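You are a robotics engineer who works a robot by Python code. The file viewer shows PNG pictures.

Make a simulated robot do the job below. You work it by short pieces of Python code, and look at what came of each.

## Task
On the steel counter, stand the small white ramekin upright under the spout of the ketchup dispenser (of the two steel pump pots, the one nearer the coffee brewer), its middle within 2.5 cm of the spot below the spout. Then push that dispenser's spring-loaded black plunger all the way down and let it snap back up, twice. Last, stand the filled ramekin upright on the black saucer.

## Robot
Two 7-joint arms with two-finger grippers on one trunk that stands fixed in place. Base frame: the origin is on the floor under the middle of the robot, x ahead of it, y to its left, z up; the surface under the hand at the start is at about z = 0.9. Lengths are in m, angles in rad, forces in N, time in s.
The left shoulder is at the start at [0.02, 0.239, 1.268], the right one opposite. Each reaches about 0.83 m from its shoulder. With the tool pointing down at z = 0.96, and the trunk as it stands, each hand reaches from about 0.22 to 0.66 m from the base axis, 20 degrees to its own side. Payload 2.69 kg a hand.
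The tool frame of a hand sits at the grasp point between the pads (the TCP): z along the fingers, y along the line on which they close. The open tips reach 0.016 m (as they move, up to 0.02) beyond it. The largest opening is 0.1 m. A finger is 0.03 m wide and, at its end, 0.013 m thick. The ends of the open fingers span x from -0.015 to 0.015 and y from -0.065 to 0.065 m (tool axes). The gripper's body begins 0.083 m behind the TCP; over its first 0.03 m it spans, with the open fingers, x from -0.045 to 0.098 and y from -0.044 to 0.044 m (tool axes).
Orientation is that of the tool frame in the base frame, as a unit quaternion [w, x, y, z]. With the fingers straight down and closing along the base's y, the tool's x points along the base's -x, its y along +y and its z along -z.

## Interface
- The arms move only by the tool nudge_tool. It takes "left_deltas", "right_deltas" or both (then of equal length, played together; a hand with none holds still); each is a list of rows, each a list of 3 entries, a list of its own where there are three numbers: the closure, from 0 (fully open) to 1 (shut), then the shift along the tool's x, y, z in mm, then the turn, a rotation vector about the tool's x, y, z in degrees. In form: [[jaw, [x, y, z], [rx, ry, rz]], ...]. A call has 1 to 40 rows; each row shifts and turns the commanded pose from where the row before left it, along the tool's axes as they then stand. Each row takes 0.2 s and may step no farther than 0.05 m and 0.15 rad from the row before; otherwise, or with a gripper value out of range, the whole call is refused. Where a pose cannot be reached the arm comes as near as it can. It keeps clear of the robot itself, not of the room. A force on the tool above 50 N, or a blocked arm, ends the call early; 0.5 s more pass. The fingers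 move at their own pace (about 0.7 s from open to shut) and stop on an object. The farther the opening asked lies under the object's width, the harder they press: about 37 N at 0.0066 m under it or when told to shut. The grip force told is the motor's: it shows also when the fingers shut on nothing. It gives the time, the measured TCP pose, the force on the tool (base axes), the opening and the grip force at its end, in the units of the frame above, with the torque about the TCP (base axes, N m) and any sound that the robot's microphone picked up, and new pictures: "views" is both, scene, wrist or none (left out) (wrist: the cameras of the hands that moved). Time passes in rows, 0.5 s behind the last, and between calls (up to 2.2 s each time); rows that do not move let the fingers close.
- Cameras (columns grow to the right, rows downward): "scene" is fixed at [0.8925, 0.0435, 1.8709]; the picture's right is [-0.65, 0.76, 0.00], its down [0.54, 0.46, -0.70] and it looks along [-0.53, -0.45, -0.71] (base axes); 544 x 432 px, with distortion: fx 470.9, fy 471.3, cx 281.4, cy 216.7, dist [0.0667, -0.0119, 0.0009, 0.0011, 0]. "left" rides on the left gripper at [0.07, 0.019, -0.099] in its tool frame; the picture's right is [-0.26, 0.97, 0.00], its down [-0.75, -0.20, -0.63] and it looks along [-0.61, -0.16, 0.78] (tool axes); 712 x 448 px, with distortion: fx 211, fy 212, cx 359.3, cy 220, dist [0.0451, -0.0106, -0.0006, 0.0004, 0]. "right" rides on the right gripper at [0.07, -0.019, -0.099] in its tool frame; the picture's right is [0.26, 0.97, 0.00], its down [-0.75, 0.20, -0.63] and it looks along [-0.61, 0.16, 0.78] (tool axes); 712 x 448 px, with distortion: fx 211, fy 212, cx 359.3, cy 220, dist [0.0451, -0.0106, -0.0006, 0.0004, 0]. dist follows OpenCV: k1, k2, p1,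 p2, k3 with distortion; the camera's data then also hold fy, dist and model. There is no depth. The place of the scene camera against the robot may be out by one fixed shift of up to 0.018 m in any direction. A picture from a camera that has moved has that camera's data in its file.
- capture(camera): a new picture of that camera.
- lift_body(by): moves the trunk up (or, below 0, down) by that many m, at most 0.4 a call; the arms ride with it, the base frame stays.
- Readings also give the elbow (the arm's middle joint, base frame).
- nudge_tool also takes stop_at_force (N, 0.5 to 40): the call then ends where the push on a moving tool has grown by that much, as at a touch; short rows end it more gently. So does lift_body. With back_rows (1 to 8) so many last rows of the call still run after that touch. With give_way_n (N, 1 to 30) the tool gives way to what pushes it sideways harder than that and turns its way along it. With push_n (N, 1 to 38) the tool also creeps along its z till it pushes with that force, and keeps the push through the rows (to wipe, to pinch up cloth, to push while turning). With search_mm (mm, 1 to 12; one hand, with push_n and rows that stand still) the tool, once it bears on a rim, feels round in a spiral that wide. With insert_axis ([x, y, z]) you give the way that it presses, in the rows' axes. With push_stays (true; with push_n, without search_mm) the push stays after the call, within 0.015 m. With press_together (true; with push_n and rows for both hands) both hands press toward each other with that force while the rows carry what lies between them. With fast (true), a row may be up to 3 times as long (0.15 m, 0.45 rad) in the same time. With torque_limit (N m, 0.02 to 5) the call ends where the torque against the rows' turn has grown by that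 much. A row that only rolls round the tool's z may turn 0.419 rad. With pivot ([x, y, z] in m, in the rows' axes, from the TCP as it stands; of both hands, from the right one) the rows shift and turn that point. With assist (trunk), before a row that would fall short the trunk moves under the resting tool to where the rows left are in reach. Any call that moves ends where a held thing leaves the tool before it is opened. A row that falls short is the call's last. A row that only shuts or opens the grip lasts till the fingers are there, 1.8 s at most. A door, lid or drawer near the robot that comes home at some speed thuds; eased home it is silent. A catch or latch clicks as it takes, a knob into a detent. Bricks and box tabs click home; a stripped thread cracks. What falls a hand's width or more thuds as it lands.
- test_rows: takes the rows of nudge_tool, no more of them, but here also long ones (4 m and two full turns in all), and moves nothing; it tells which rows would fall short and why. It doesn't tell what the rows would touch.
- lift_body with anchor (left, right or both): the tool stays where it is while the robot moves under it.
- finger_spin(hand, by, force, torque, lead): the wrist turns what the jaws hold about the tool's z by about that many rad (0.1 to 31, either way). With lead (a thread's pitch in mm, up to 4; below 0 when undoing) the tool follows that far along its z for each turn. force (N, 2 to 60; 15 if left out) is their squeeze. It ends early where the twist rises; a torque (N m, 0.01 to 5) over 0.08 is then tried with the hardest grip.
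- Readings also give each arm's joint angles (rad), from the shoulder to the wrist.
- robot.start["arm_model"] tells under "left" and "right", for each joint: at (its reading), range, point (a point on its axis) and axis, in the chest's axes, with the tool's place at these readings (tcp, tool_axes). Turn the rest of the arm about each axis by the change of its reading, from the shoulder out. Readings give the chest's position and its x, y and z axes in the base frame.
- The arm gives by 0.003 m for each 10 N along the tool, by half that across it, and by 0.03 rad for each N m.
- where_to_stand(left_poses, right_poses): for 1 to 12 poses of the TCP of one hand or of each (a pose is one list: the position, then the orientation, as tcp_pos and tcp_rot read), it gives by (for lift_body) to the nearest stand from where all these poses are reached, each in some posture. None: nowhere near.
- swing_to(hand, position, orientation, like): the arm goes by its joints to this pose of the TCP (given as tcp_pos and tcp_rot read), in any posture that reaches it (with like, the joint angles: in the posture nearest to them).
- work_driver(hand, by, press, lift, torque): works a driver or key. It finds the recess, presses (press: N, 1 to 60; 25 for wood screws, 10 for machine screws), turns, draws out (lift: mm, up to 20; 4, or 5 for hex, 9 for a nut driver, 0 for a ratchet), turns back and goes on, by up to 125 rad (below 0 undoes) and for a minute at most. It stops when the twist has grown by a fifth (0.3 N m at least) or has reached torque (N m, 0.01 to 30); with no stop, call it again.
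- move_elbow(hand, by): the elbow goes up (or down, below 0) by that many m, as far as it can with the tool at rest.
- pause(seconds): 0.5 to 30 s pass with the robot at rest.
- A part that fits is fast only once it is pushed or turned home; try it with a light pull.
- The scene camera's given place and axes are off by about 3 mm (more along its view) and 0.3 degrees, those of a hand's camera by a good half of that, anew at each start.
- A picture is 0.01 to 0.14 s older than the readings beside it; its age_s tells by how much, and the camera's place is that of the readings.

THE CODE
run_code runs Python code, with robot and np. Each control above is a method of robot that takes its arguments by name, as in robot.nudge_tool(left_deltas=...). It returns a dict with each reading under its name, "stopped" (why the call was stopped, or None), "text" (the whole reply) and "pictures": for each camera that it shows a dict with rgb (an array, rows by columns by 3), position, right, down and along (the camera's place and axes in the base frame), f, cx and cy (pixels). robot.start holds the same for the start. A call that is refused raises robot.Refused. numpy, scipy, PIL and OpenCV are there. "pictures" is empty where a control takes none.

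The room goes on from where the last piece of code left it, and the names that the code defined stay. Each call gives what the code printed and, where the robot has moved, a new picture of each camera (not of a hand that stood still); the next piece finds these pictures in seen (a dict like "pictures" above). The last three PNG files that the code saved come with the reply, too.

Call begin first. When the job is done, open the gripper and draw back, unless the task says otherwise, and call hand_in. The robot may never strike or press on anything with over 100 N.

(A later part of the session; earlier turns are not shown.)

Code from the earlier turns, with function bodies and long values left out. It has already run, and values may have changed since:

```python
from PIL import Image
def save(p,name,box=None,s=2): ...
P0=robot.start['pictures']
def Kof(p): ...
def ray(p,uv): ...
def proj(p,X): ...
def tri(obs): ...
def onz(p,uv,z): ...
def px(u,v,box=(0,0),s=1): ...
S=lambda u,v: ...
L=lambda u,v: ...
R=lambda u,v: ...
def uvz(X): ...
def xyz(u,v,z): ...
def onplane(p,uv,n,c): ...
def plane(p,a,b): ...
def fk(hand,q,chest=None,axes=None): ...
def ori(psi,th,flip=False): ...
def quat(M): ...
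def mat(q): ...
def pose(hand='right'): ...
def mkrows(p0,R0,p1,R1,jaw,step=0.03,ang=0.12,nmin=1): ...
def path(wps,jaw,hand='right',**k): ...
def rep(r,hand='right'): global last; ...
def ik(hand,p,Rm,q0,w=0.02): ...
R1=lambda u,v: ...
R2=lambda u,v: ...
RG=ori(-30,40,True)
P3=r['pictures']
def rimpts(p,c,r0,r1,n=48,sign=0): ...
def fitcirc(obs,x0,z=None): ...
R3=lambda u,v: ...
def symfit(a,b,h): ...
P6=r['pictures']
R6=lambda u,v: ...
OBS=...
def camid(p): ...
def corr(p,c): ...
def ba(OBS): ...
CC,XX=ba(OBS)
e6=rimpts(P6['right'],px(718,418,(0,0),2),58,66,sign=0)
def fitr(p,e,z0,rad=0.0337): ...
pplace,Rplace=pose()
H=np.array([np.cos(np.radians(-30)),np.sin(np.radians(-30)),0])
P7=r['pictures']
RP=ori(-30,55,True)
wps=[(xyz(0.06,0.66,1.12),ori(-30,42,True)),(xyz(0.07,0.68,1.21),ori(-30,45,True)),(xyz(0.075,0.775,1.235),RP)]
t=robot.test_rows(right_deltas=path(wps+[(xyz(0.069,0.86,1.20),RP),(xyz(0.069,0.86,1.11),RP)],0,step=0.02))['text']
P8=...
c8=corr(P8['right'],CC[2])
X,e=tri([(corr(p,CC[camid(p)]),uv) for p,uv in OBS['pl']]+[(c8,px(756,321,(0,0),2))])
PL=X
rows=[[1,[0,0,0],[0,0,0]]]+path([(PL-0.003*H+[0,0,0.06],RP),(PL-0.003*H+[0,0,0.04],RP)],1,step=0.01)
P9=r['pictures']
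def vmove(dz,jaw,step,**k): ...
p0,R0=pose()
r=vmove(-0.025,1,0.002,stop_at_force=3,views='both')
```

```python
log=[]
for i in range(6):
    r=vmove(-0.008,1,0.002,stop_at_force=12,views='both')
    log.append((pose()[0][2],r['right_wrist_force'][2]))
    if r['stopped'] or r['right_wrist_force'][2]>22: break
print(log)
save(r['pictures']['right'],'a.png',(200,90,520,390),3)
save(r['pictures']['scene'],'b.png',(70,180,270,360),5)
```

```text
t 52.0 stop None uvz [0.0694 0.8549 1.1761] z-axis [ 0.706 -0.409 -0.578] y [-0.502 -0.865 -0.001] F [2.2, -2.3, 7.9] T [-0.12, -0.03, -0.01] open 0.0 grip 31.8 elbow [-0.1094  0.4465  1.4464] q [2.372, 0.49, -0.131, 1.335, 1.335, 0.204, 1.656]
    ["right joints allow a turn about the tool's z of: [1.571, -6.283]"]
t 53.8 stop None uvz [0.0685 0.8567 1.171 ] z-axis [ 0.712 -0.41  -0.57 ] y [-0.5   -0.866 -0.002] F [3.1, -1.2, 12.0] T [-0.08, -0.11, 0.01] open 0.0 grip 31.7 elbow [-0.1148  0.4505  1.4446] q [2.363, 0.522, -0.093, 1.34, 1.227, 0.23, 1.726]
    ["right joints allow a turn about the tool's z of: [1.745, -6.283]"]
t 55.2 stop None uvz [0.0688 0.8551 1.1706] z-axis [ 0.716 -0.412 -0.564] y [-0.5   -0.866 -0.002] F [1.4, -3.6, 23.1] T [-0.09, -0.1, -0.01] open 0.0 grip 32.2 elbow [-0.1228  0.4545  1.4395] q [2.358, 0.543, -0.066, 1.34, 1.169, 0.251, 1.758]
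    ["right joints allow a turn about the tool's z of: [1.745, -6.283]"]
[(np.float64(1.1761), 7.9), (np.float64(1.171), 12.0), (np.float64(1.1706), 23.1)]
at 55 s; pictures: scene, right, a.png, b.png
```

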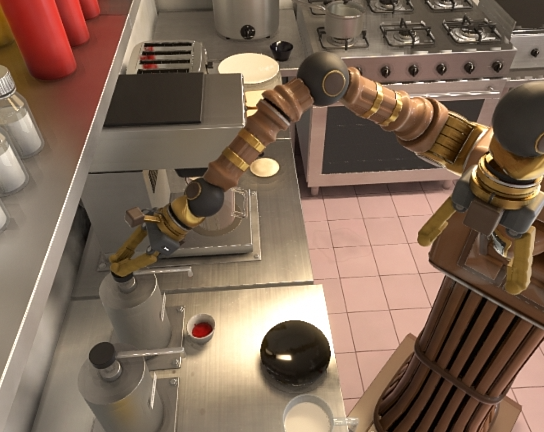

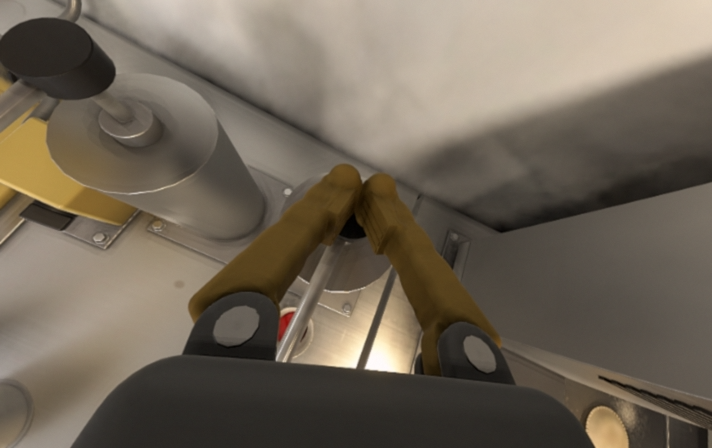

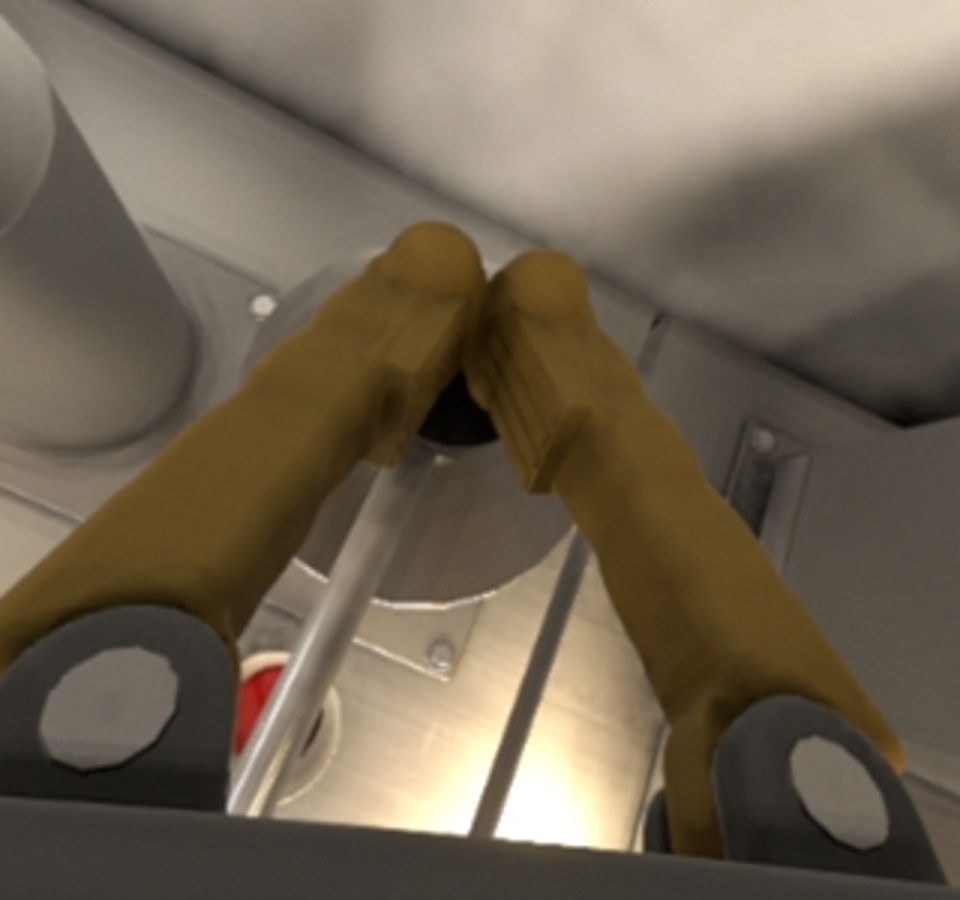

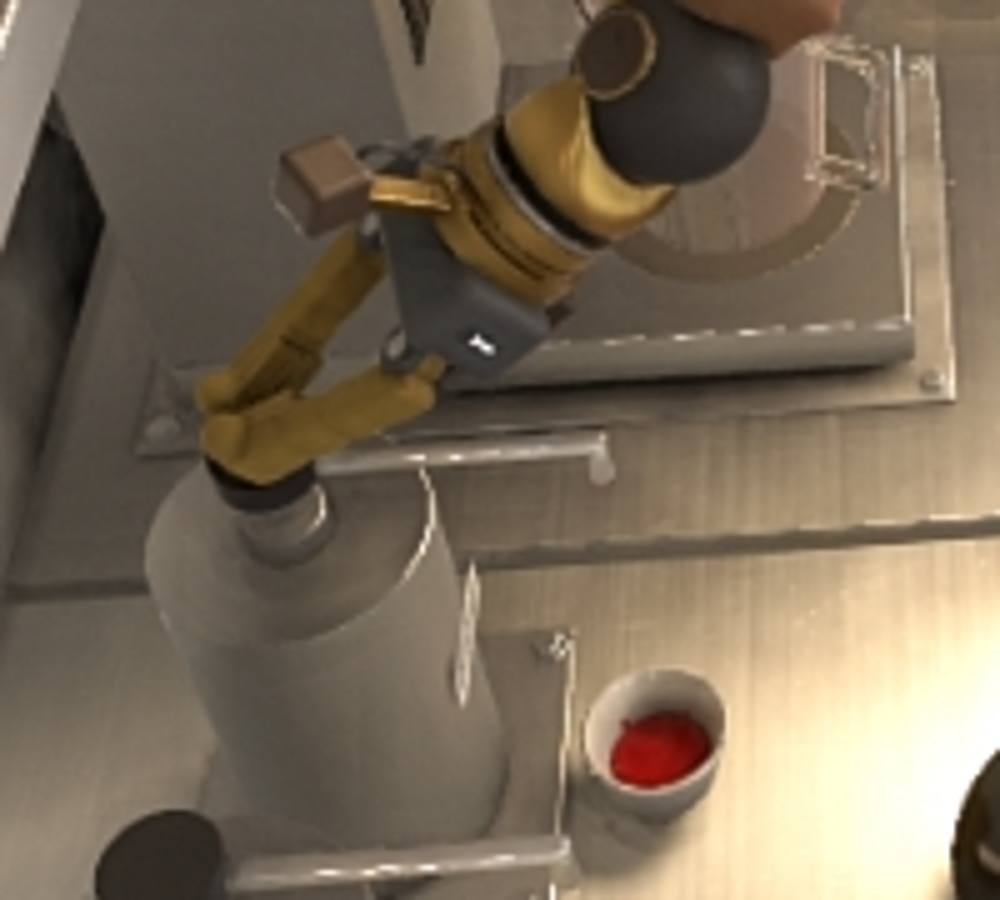

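```python
r=vmove(-0.005,1,0.00125,stop_at_force=10,views='both')
Pd1=r['pictures']
r=rep(robot.pause(seconds=0.6))
save(Pd1['scene'],'b.png',(90,230,230,350),7)
```

```text
t 56.5 stop None uvz [0.0689 0.8549 1.1705] z-axis [ 0.719 -0.416 -0.556] y [-0.501 -0.865 -0.001] F [0.3, -4.5, 30.7] T [-0.13, -0.09, 0.07] open 0.0 grip 32.1 elbow [-0.122   0.457   1.4399] q [2.354, 0.555, -0.049, 1.342, 1.129, 0.271, 1.782]
    ["right joints allow a turn about the tool's z of: [1.745, -6.283]"]
t 57.0 stop None uvz [0.0689 0.8549 1.1705] z-axis [ 0.719 -0.418 -0.556] y [-0.502 -0.865  0.001] F [1.5, -4.4, 31.7] T [-0.14, -0.08, 0.01] open 0.0 grip 32.0 elbow [-0.1226  0.4575  1.4381] q [2.354, 0.555, -0.049, 1.342, 1.127, 0.271, 1.782]
at 57 s; pictures: scene, b.png
```

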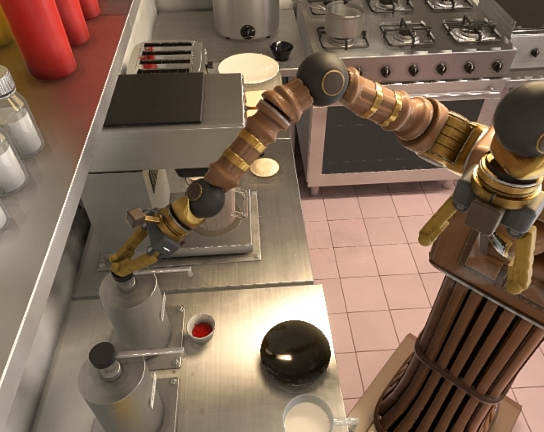

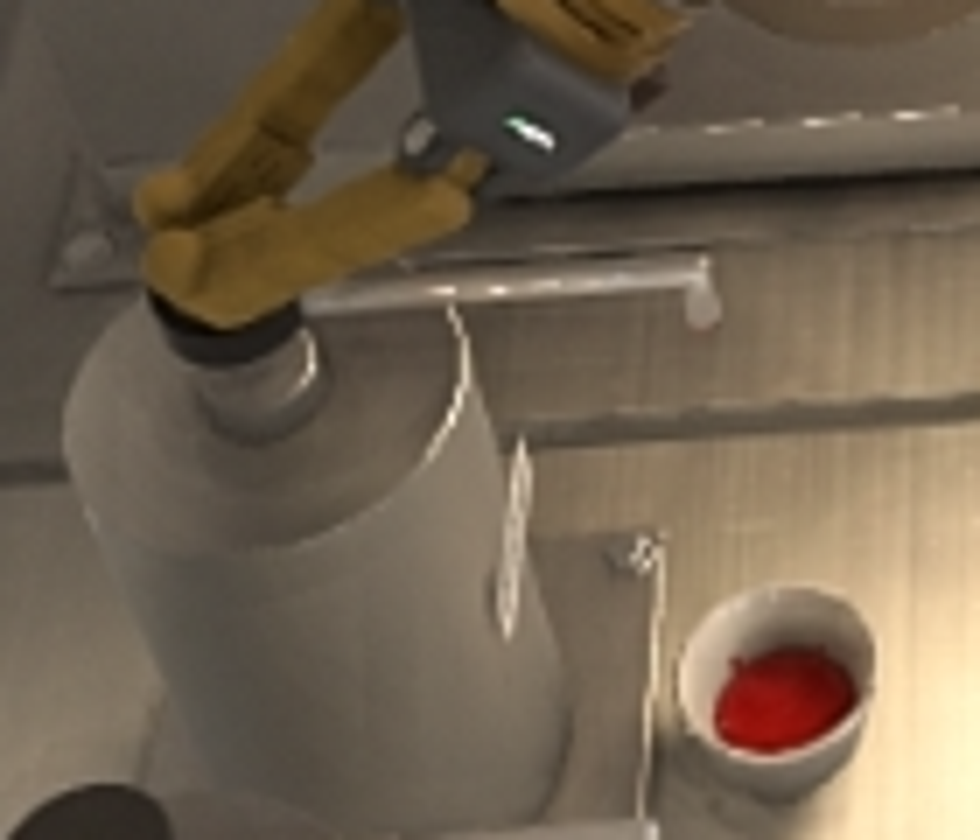

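```python
r=vmove(0.056,1,0.03,views='both')
r2=rep(robot.pause(seconds=1.0))
Pu1=r2['pictures'] or r['pictures']
sc=robot.capture(camera='scene')['pictures']['scene']
def pair(ps,box,s,name):
    ims=[np.asarray(Image.fromarray(np.asarray(p['rgb'])).crop(box).resize(((box[2]-box[0])*s,(box[3]-box[1])*s),Image.BICUBIC)) for p in ps]
    Image.fromarray(np.hstack(ims)).save(name)
pair([P9['scene'],sc],(95,235,225,350),6,'b.png')
```

```text
t 59.0 stop None uvz [0.0704 0.8572 1.208 ] z-axis [ 0.707 -0.406 -0.579] y [-0.502 -0.865 -0.005] F [0.1, -0.2, -0.3] T [-0.02, -0.02, 0.02] open 0.0 grip 34.3 elbow [-0.1305  0.4411  1.4594] q [2.429, 0.531, -0.068, 1.316, 1.574, 0.272, 1.346]
    ["right joints allow a turn about the tool's z of: [2.618, -4.189]"]
t 60.0 stop None uvz [0.0701 0.8571 1.2082] z-axis [ 0.707 -0.409 -0.578] y [-0.503 -0.864 -0.004] F [-0.8, -0.3, 0.9] T [-0.01, -0.01, 0.02] open 0.0 grip 35.3 elbow [-0.129   0.443   1.4576] q [2.429, 0.531, -0.068, 1.316, 1.574, 0.272, 1.346]
at 60 s; pictures: scene, right, left, b.png
```

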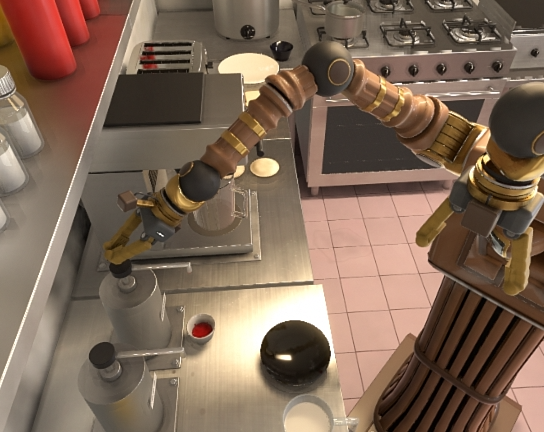

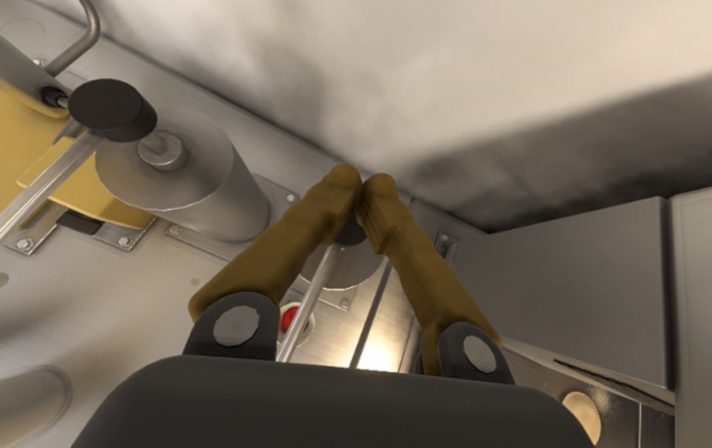

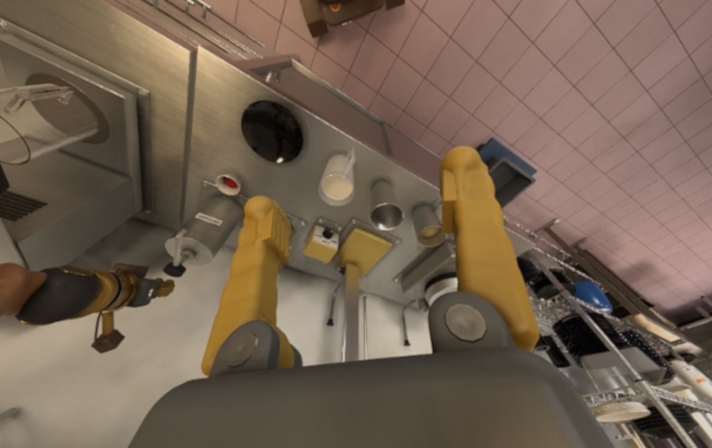

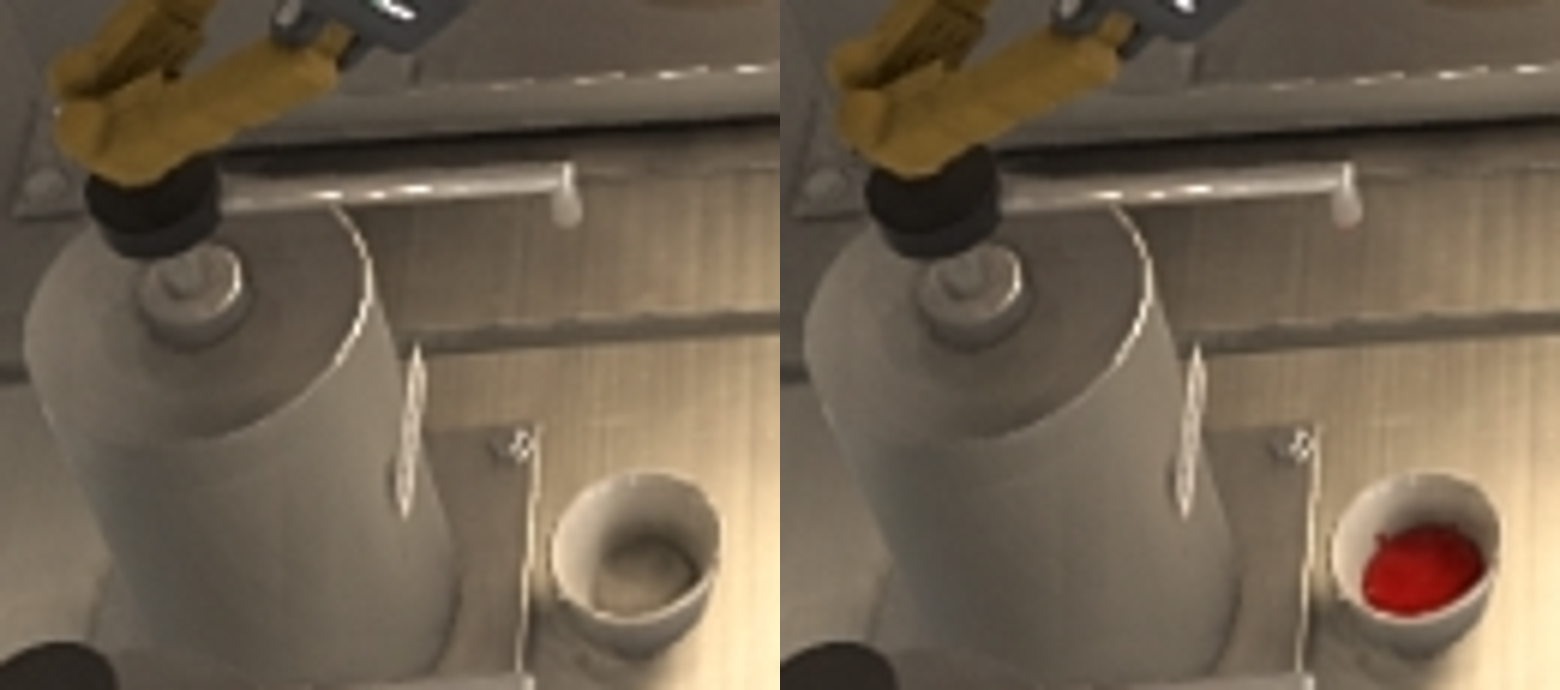

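```python
r=vmove(-0.018,1,0.006)
r=vmove(-0.034,1,0.002,stop_at_force=32,views='both')
Pd2=r['pictures']
r=rep(robot.pause(seconds=0.6))
pair([Pd1['scene'],Pd2['scene']],(95,235,225,350),6,'b.png')
```

```text
t 61.3 stop None uvz [0.0694 0.8583 1.1905] z-axis [ 0.707 -0.409 -0.578] y [-0.503 -0.864 -0.004] F [0.6, -0.5, 1.2] T [-0.02, 0.0, 0.03] open 0.0 grip 34.7 elbow [-0.116   0.4433  1.4521] q [2.398, 0.508, -0.103, 1.325, 1.468, 0.232, 1.494]
    ["right joints allow a turn about the tool's z of: [2.618, -4.363]"]
t 65.3 stop None uvz [0.0699 0.8573 1.1717] z-axis [ 0.717 -0.41  -0.563] y [-0.499 -0.867 -0.004] F [0.3, -2.2, 22.3] T [-0.07, -0.07, -0.01] open 0.0 grip 32.2 elbow [-0.1241  0.4554  1.4383] q [2.351, 0.553, -0.051, 1.332, 1.187, 0.258, 1.73]
    ["right joints allow a turn about the tool's z of: [1.745, -6.283]"]
t 65.9 stop None uvz [0.0699 0.8573 1.1717] z-axis [ 0.719 -0.408 -0.563] y [-0.496 -0.868 -0.005] F [0.5, -1.4, 22.9] T [-0.13, -0.07, 0.02] open 0.0 grip 32.1 elbow [-0.125   0.4558  1.4406] q [2.353, 0.553, -0.049, 1.332, 1.185, 0.258, 1.73]
at 66 s; pictures: scene, right, b.png
```

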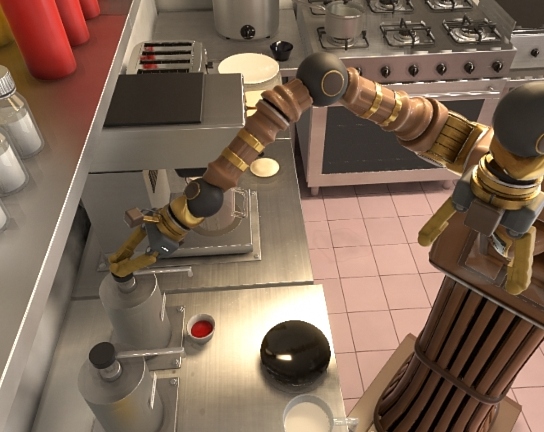

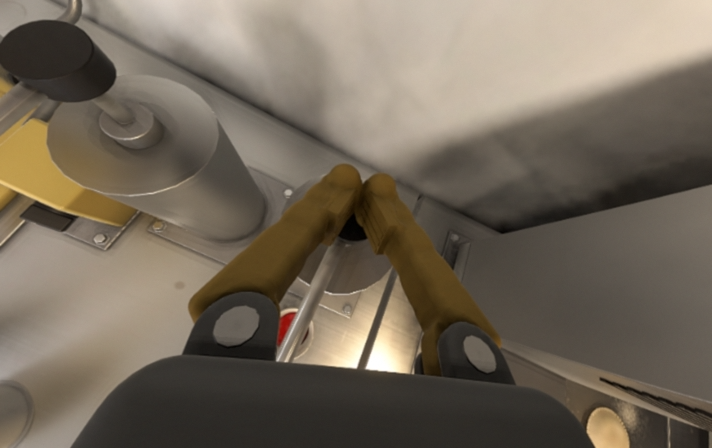

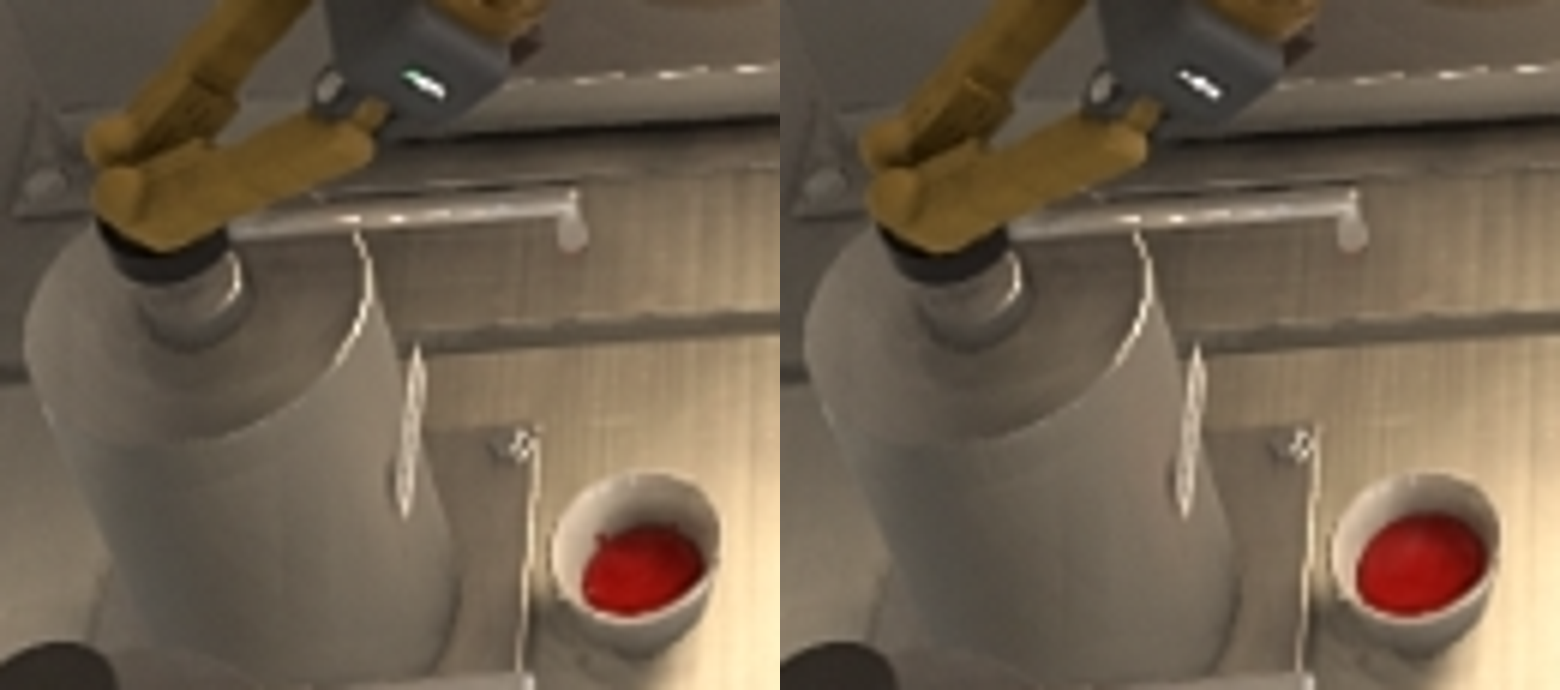

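```python
r=vmove(0.054,1,0.03)
r=rep(robot.pause(seconds=3.0))
sc=robot.capture(camera='scene')['pictures']['scene']
pair([P9['scene'],sc],(95,235,225,350),6,'b.png')
wps=[(xyz(0.075,0.775,1.235),RP),(xyz(0.07,0.68,1.21),ori(-30,45,True)),(xyz(0.06,0.65,1.12),ori(-30,42,True)),(xyz(0.06,0.62,1.04),RG)]
rows=path(wps,1,step=0.018)
for k in range(8,len(rows)): rows[k][0]=0.0
t=robot.test_rows(right_deltas=rows)['text'];print(len(rows),t)
if 'short' not in t:
    r=rep(robot.nudge_tool(right_deltas=rows,views='both'))
    P10=r['pictures']
    save(P10['right'],'a.png',None,2)
```

```text
t 67.0 stop None uvz [0.0703 0.858  1.2091] z-axis [ 0.707 -0.41  -0.576] y [-0.503 -0.864 -0.003] F [-0.2, -0.3, 0.4] T [-0.03, 0.04, 0.0] open 0.0 grip 35.2 elbow [-0.1274  0.4455  1.4578] q [2.429, 0.539, -0.054, 1.309, 1.576, 0.283, 1.33]
    ["right joints allow a turn about the tool's z of: [2.618, -4.189]"]
t 70.0 stop None uvz [0.0702 0.8581 1.2094] z-axis [ 0.707 -0.41  -0.576] y [-0.503 -0.864 -0.003] F [0.0, -0.1, 0.3] T [0.02, 0.03, -0.01] open 0.0 grip 34.7 elbow [-0.1274  0.4455  1.4578] q [2.429, 0.539, -0.054, 1.309, 1.573, 0.283, 1.332]
22 every row is in reach
t 75.7 stop None uvz [0.0595 0.6219 1.0385] z-axis [ 0.566 -0.316 -0.761] y [-0.496 -0.869 -0.008] F [0.0, -0.4, -0.3] T [0.01, -0.02, -0.01] open 0.0996 grip 0.2 elbow [-0.1552  0.4511  1.4489] q [2.454, 0.642, 0.065, 2.164, 0.703, 0.749, 2.314]
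    ["right joints allow a turn about the tool's z of: [1.222, -3.491]"]
at 76 s; pictures: scene, right, b.png, a.png
```

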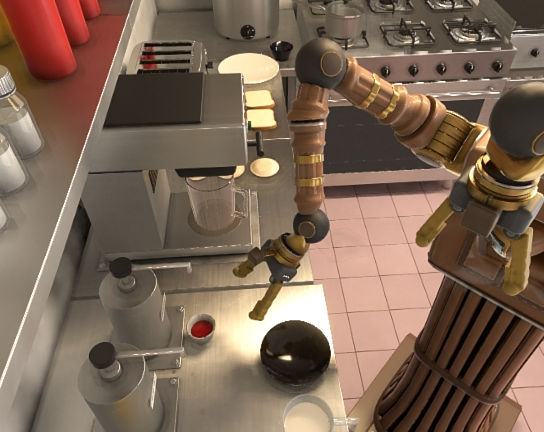

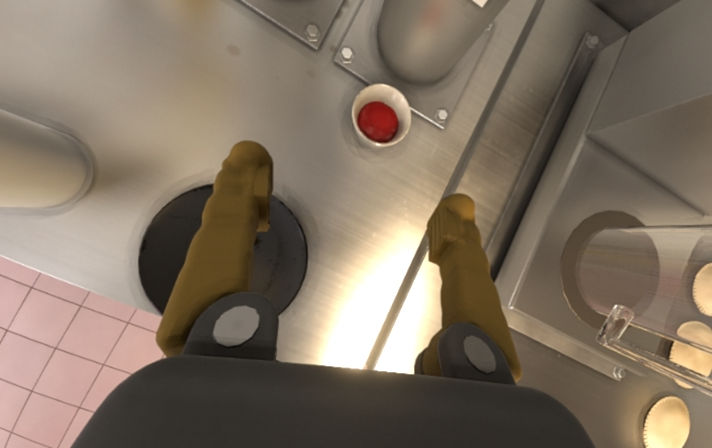

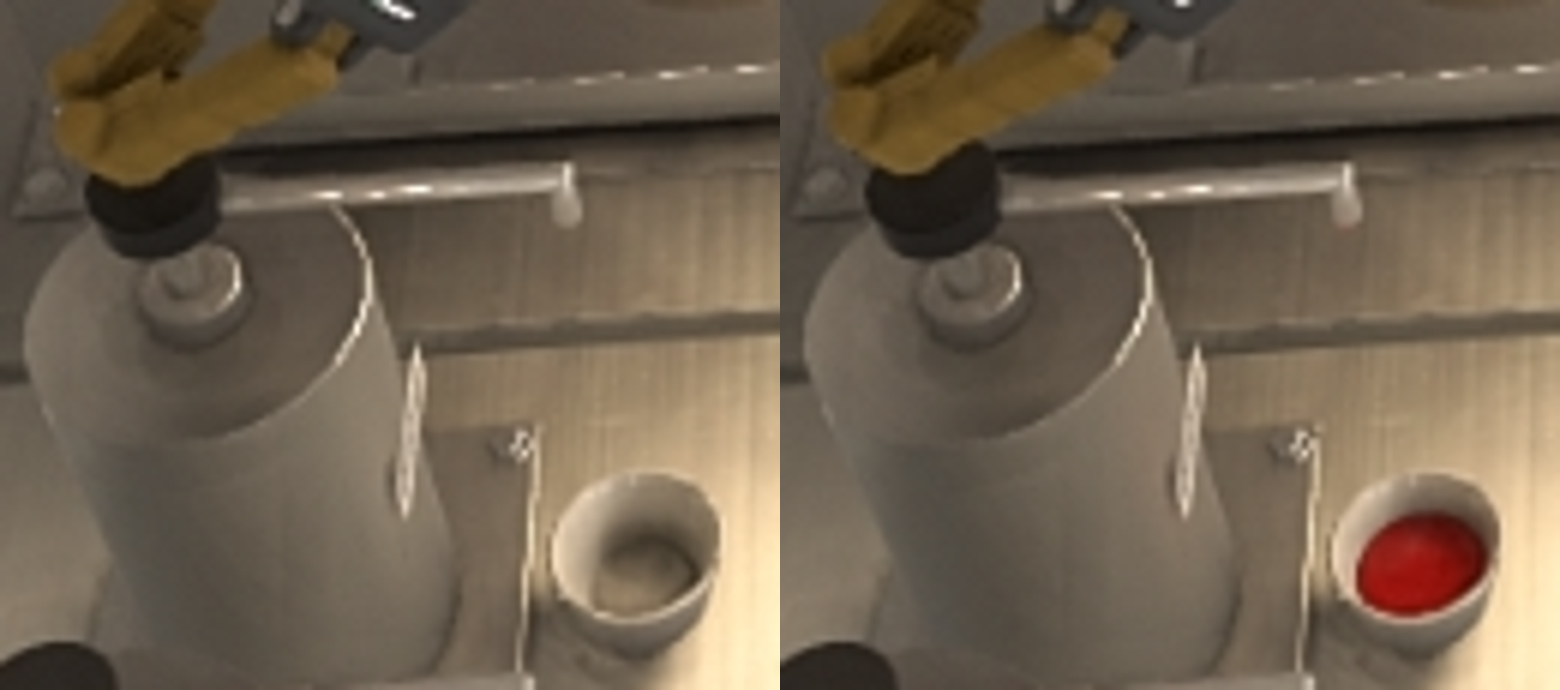

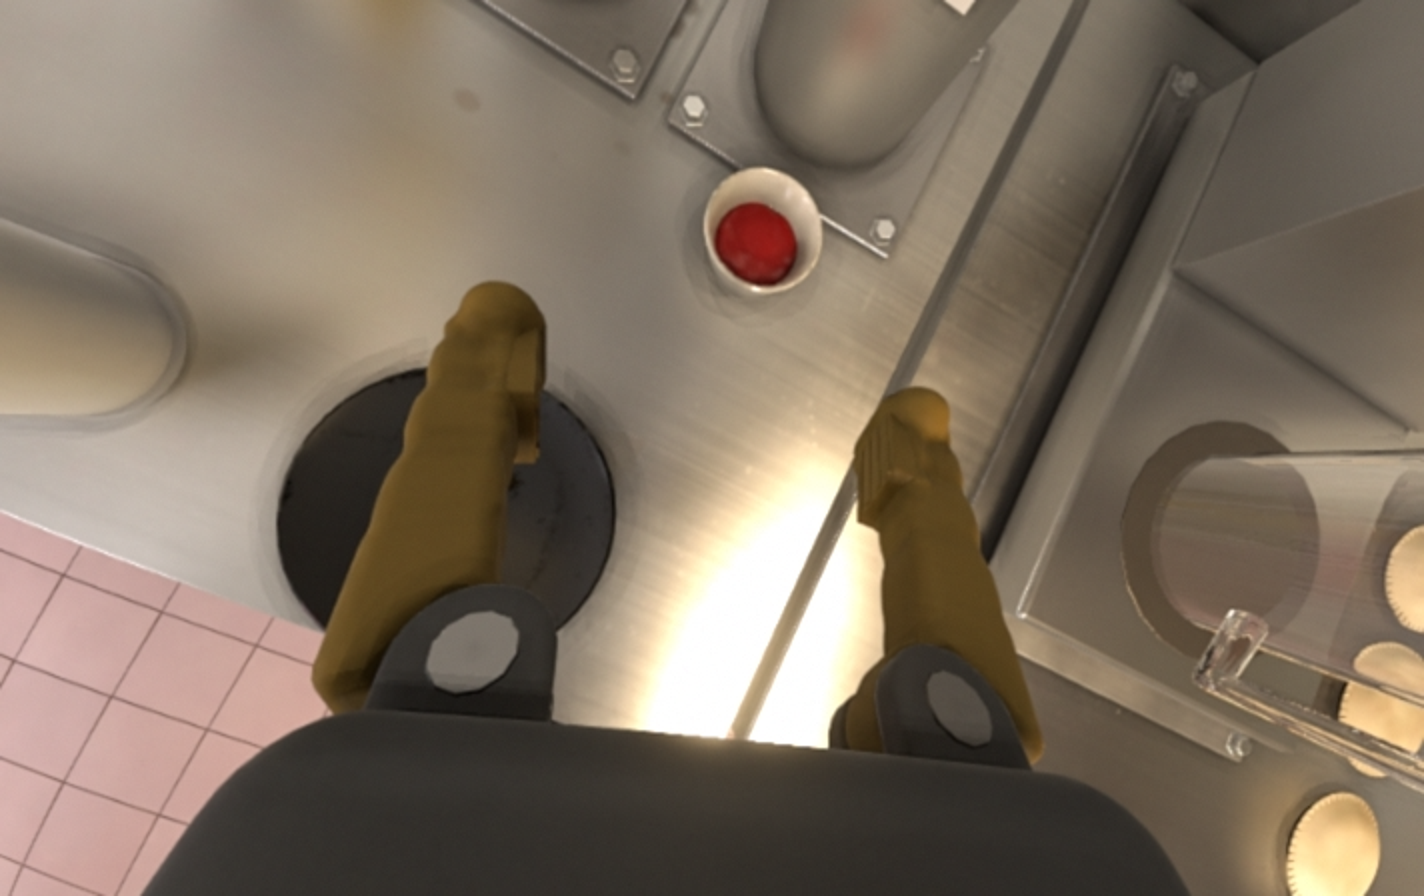

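```python
h2=lambda L_:np.array([px(u,v,(0,0),2) for u,v in L_])
cr=lambda p:corr(p,CC[camid(p)] if p is P0['scene'] or p is P0['left'] else CC[2])
obs=[(cr(P10['right']),h2([(420,368),(340,400),(290,465),(278,525),(300,600),(548,391),(595,445),(615,510),(600,580),(565,622)])),
     (cr(P7['right']),h2([(420,362),(360,362),(270,390),(205,465),(184,535),(210,625),(300,692),(560,470),(572,520),(560,590)])),
     (cr(P3['right']),h2([(170,212),(60,230),(270,240),(370,320),(407,390),(340,568),(200,623),(70,608)])),
     (cr(P0['scene']),rimpts(P0['scene'],px(739,878,(0,0),2.5),28,39,sign=1)[np.r_[0:4,20:48]]),
     (cr(P0['right']),rimpts(P0['right'],px(662,304,(230,70),4),19,27,sign=1))]
x,e=fitcirc(obs,[0.468,-0.278,0.915,0.08]);print('saucer',uvz(x[:3]),x[3],e);SAU=x
pre=pplace.copy();pre[2]=0.925
rows=path([(pre-0.09*H+[0,0,0.06],Rplace),(pre-0.04*H+[0,0,0.025],Rplace),(pre+[0,0,0.012],Rplace)],0,step=0.012)
r=rep(robot.nudge_tool(right_deltas=rows))
r=vmove(0.925-pose()[0][2],0,0.003,stop_at_force=4,views='both')
P11=r['pictures']
e11=rimpts(P11['right'],px(715,418,(0,0),2),56,70,sign=0)
c=fitr(cr(P11['right']),e11,0.933);p0,R0=pose();print('ramekin',uvz(c),'tool',(R0.T@(c-p0)).round(4),'held before',(mat(quat(Rplace)).T@(fitr(cr(P6['right']),e6,0.95)-xyz(0.0694,0.7398,0.9414))).round(4))
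save(P11['right'],'a.png',(200,90,520,330),4)
```

```text
saucer [0.1393 0.5302 0.9227] 0.0766299125243964 0.1911583523522489
t 79.4 stop None uvz [0.0695 0.7379 0.9381] z-axis [ 0.554 -0.328 -0.765] y [-0.504 -0.864  0.006] F [-1.1, 0.0, 0.5] T [-0.03, 0.03, -0.01] open 0.0996 grip 0.2 elbow [-0.1098  0.4909  1.3501] q [2.002, 0.63, 0.147, 1.581, 0.654, 0.476, 2.281]
    ["right joints allow a turn about the tool's z of: [1.396, -5.411]"]
t 81.1 stop None uvz [0.0697 0.7366 0.9257] z-axis [ 0.557 -0.326 -0.764] y [-0.5   -0.866  0.005] F [0.5, -0.6, 0.1] T [-0.02, -0.03, 0.01] open 0.0996 grip 0.0 elbow [-0.1083  0.4953  1.338 ] q [1.958, 0.637, 0.175, 1.557, 0.628, 0.485, 2.295]
    ["right joints allow a turn about the tool's z of: [1.396, -5.411]"]
ramekin [0.0679 0.7352 0.9316] tool [ 0.0024  0.0013 -0.0056] held before [ 0.0022  0.0022 -0.0074]
at 81 s; pictures: scene, right, a.png
```

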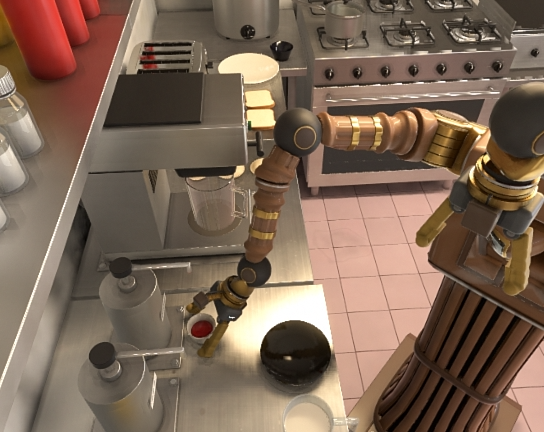

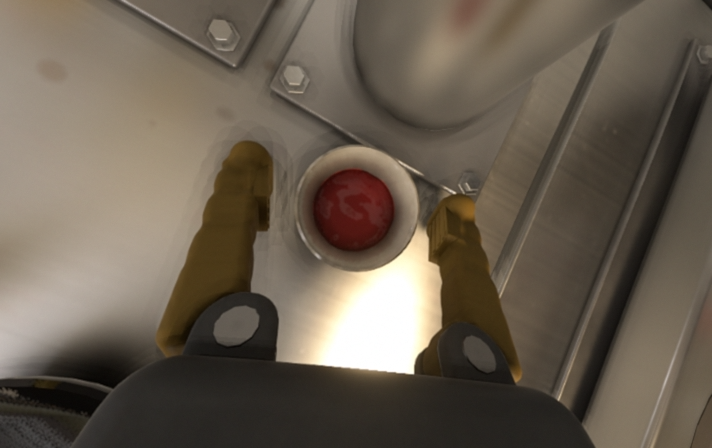

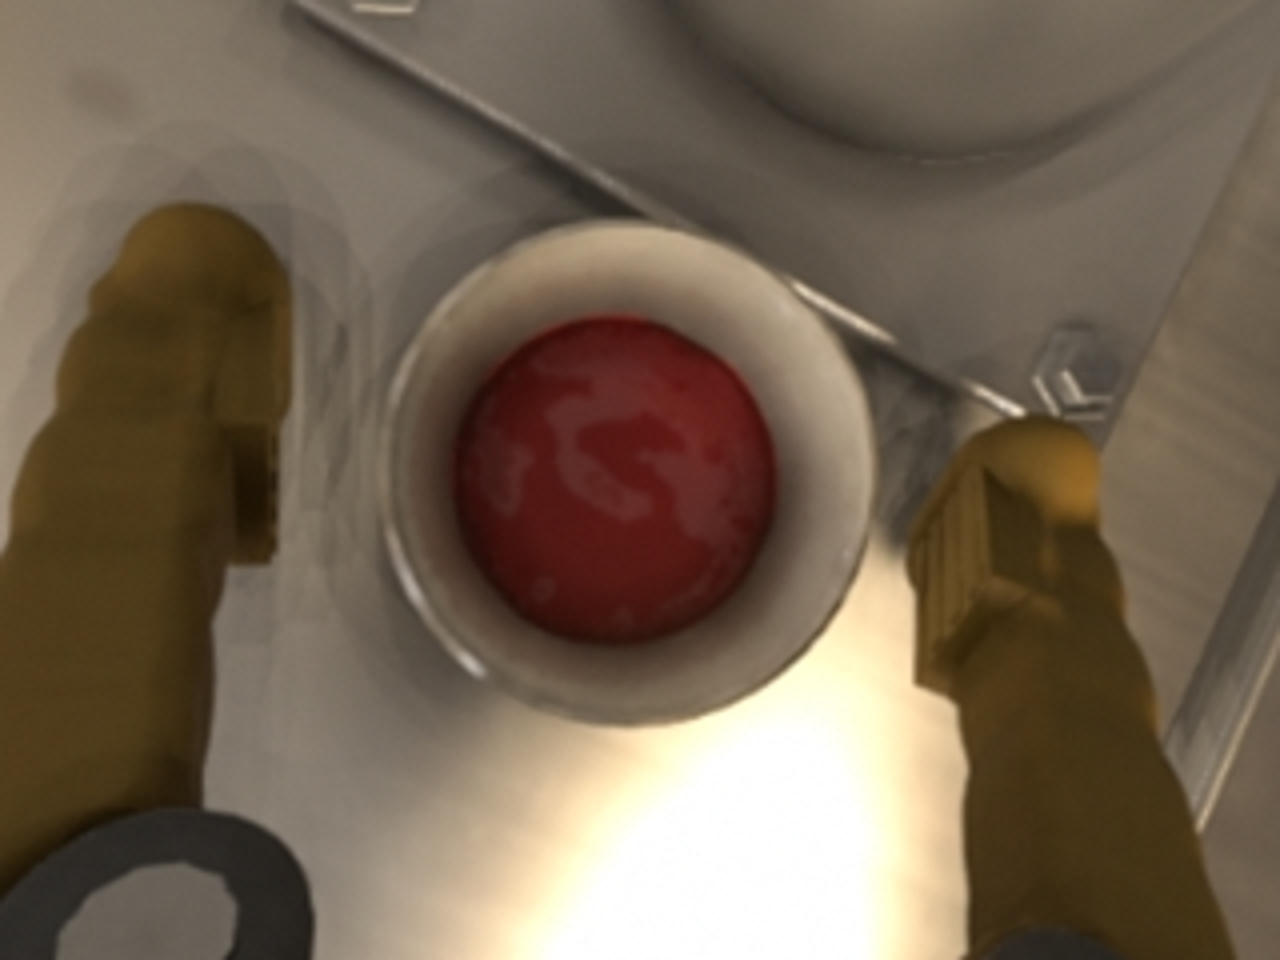

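```python
r=vmove(0.0065,0,0.003)
r=rep(robot.nudge_tool(right_deltas=[[j,[0,0,0],[0,0,0]] for j in (0.12,0.22,0.28,0.33,0.38,0.38,0.38)],views='both'))
Pa=r['pictures'];pg2,Rg2=pose()
if r['right_grip_force']>10:
    r=vmove(0.012,0.38,0.003,views='both')
    pair([Pa['right'],r['pictures']['right']],(250,110,470,310),3,'a.png')
```

```text
t 82.2 stop None uvz [0.0693 0.7374 0.9317] z-axis [ 0.557 -0.326 -0.764] y [-0.5   -0.866  0.005] F [-0.7, 1.1, 0.3] T [0.01, 0.02, 0.02] open 0.0996 grip 0.0 elbow [-0.1109  0.4931  1.343 ] q [1.981, 0.635, 0.162, 1.571, 0.644, 0.482, 2.285]
    ["right joints allow a turn about the tool's z of: [1.396, -5.411]"]
t 84.5 stop None uvz [0.0693 0.7372 0.9322] z-axis [ 0.559 -0.324 -0.763] y [-0.497 -0.868  0.003] F [-0.4, -0.9, 0.7] T [0.02, -0.01, 0.0] open 0.0653 grip 14.0 elbow [-0.1102  0.4939  1.3464] q [1.983, 0.639, 0.164, 1.573, 0.641, 0.482, 2.281]
    ["right joints allow a turn about the tool's z of: [1.396, -5.411]"]
t 86.1 stop None uvz [0.0687 0.7378 0.9427] z-axis [ 0.556 -0.321 -0.766] y [-0.498 -0.867  0.002] F [0.7, 0.4, -0.3] T [0.0, -0.02, 0.02] open 0.0653 grip 14.6 elbow [-0.1133  0.4917  1.3551] q [2.019, 0.635, 0.145, 1.59, 0.663, 0.473, 2.264]
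    ["right joints allow a turn about the tool's z of: [1.396, -5.411]"]
at 86 s; pictures: scene, right, a.png
```

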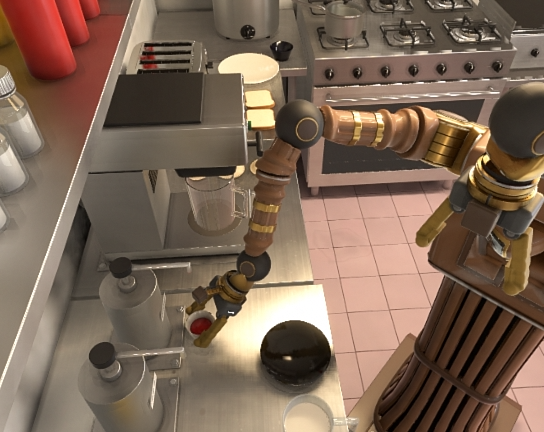

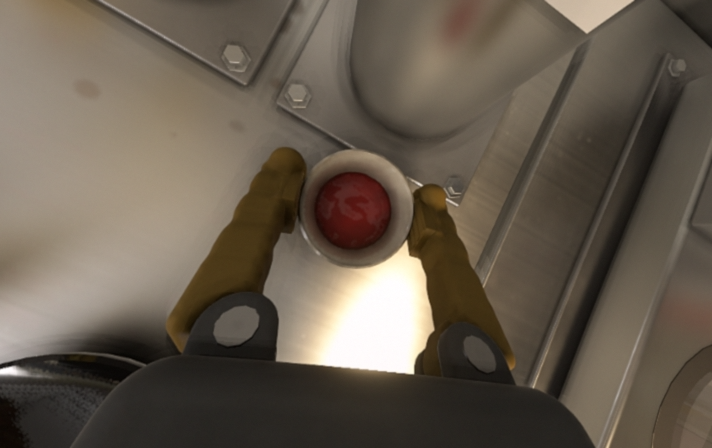

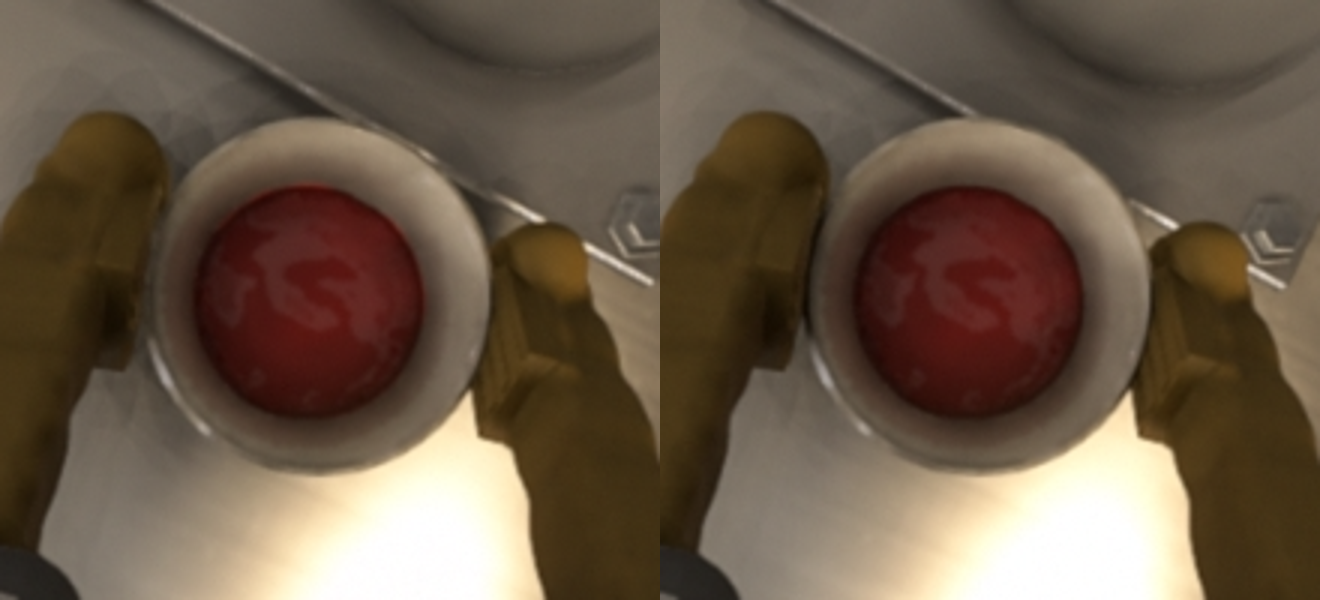

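```python
JG=0.38
p0,R0=pose()
e12=rimpts(r['pictures']['right'],np.array([356.5,208.]),53,63,sign=0)
off=fitr(cr(r['pictures']['right']),e12,0.945)-p0;print('offset',uvz(off))
tgt=np.array([SAU[0]-off[0],SAU[1]-off[1],0.975])
wps=[(xyz(0.072,0.69,0.955),Rg2),(xyz(0.085,0.655,0.98),Rg2),(tgt,Rg2)]
rows=path(wps,JG,step=0.008)
t=robot.test_rows(right_deltas=path(wps+[(tgt-[0,0,0.045],Rg2)],JG,step=0.02))['text'];print(len(rows),t)
if 'short' not in t:
    r=rep(robot.nudge_tool(right_deltas=rows,views='both'))
    P13=r['pictures']
    save(P13['right'],'a.png',None,2)
    save(P13['scene'],'b.png',(210,240,390,420),5)
```

```text
offset [-0.0029 -0.0014 -0.0033]
31 every row is in reach
t 92.9 stop None uvz [0.1452 0.5315 0.9739] z-axis [ 0.561 -0.328 -0.76 ] y [-0.498 -0.867  0.006] F [0.7, 0.4, -1.2] T [-0.02, -0.02, 0.01] open 0.0653 grip 13.5 elbow [-0.0378  0.4578  1.3971] q [2.096, 0.384, 0.382, 2.143, 0.761, 1.021, 2.581]
    ["right joints allow a turn about the tool's z of: [1.745, -2.094]"]
at 93 s; pictures: scene, right, a.png, b.png
```

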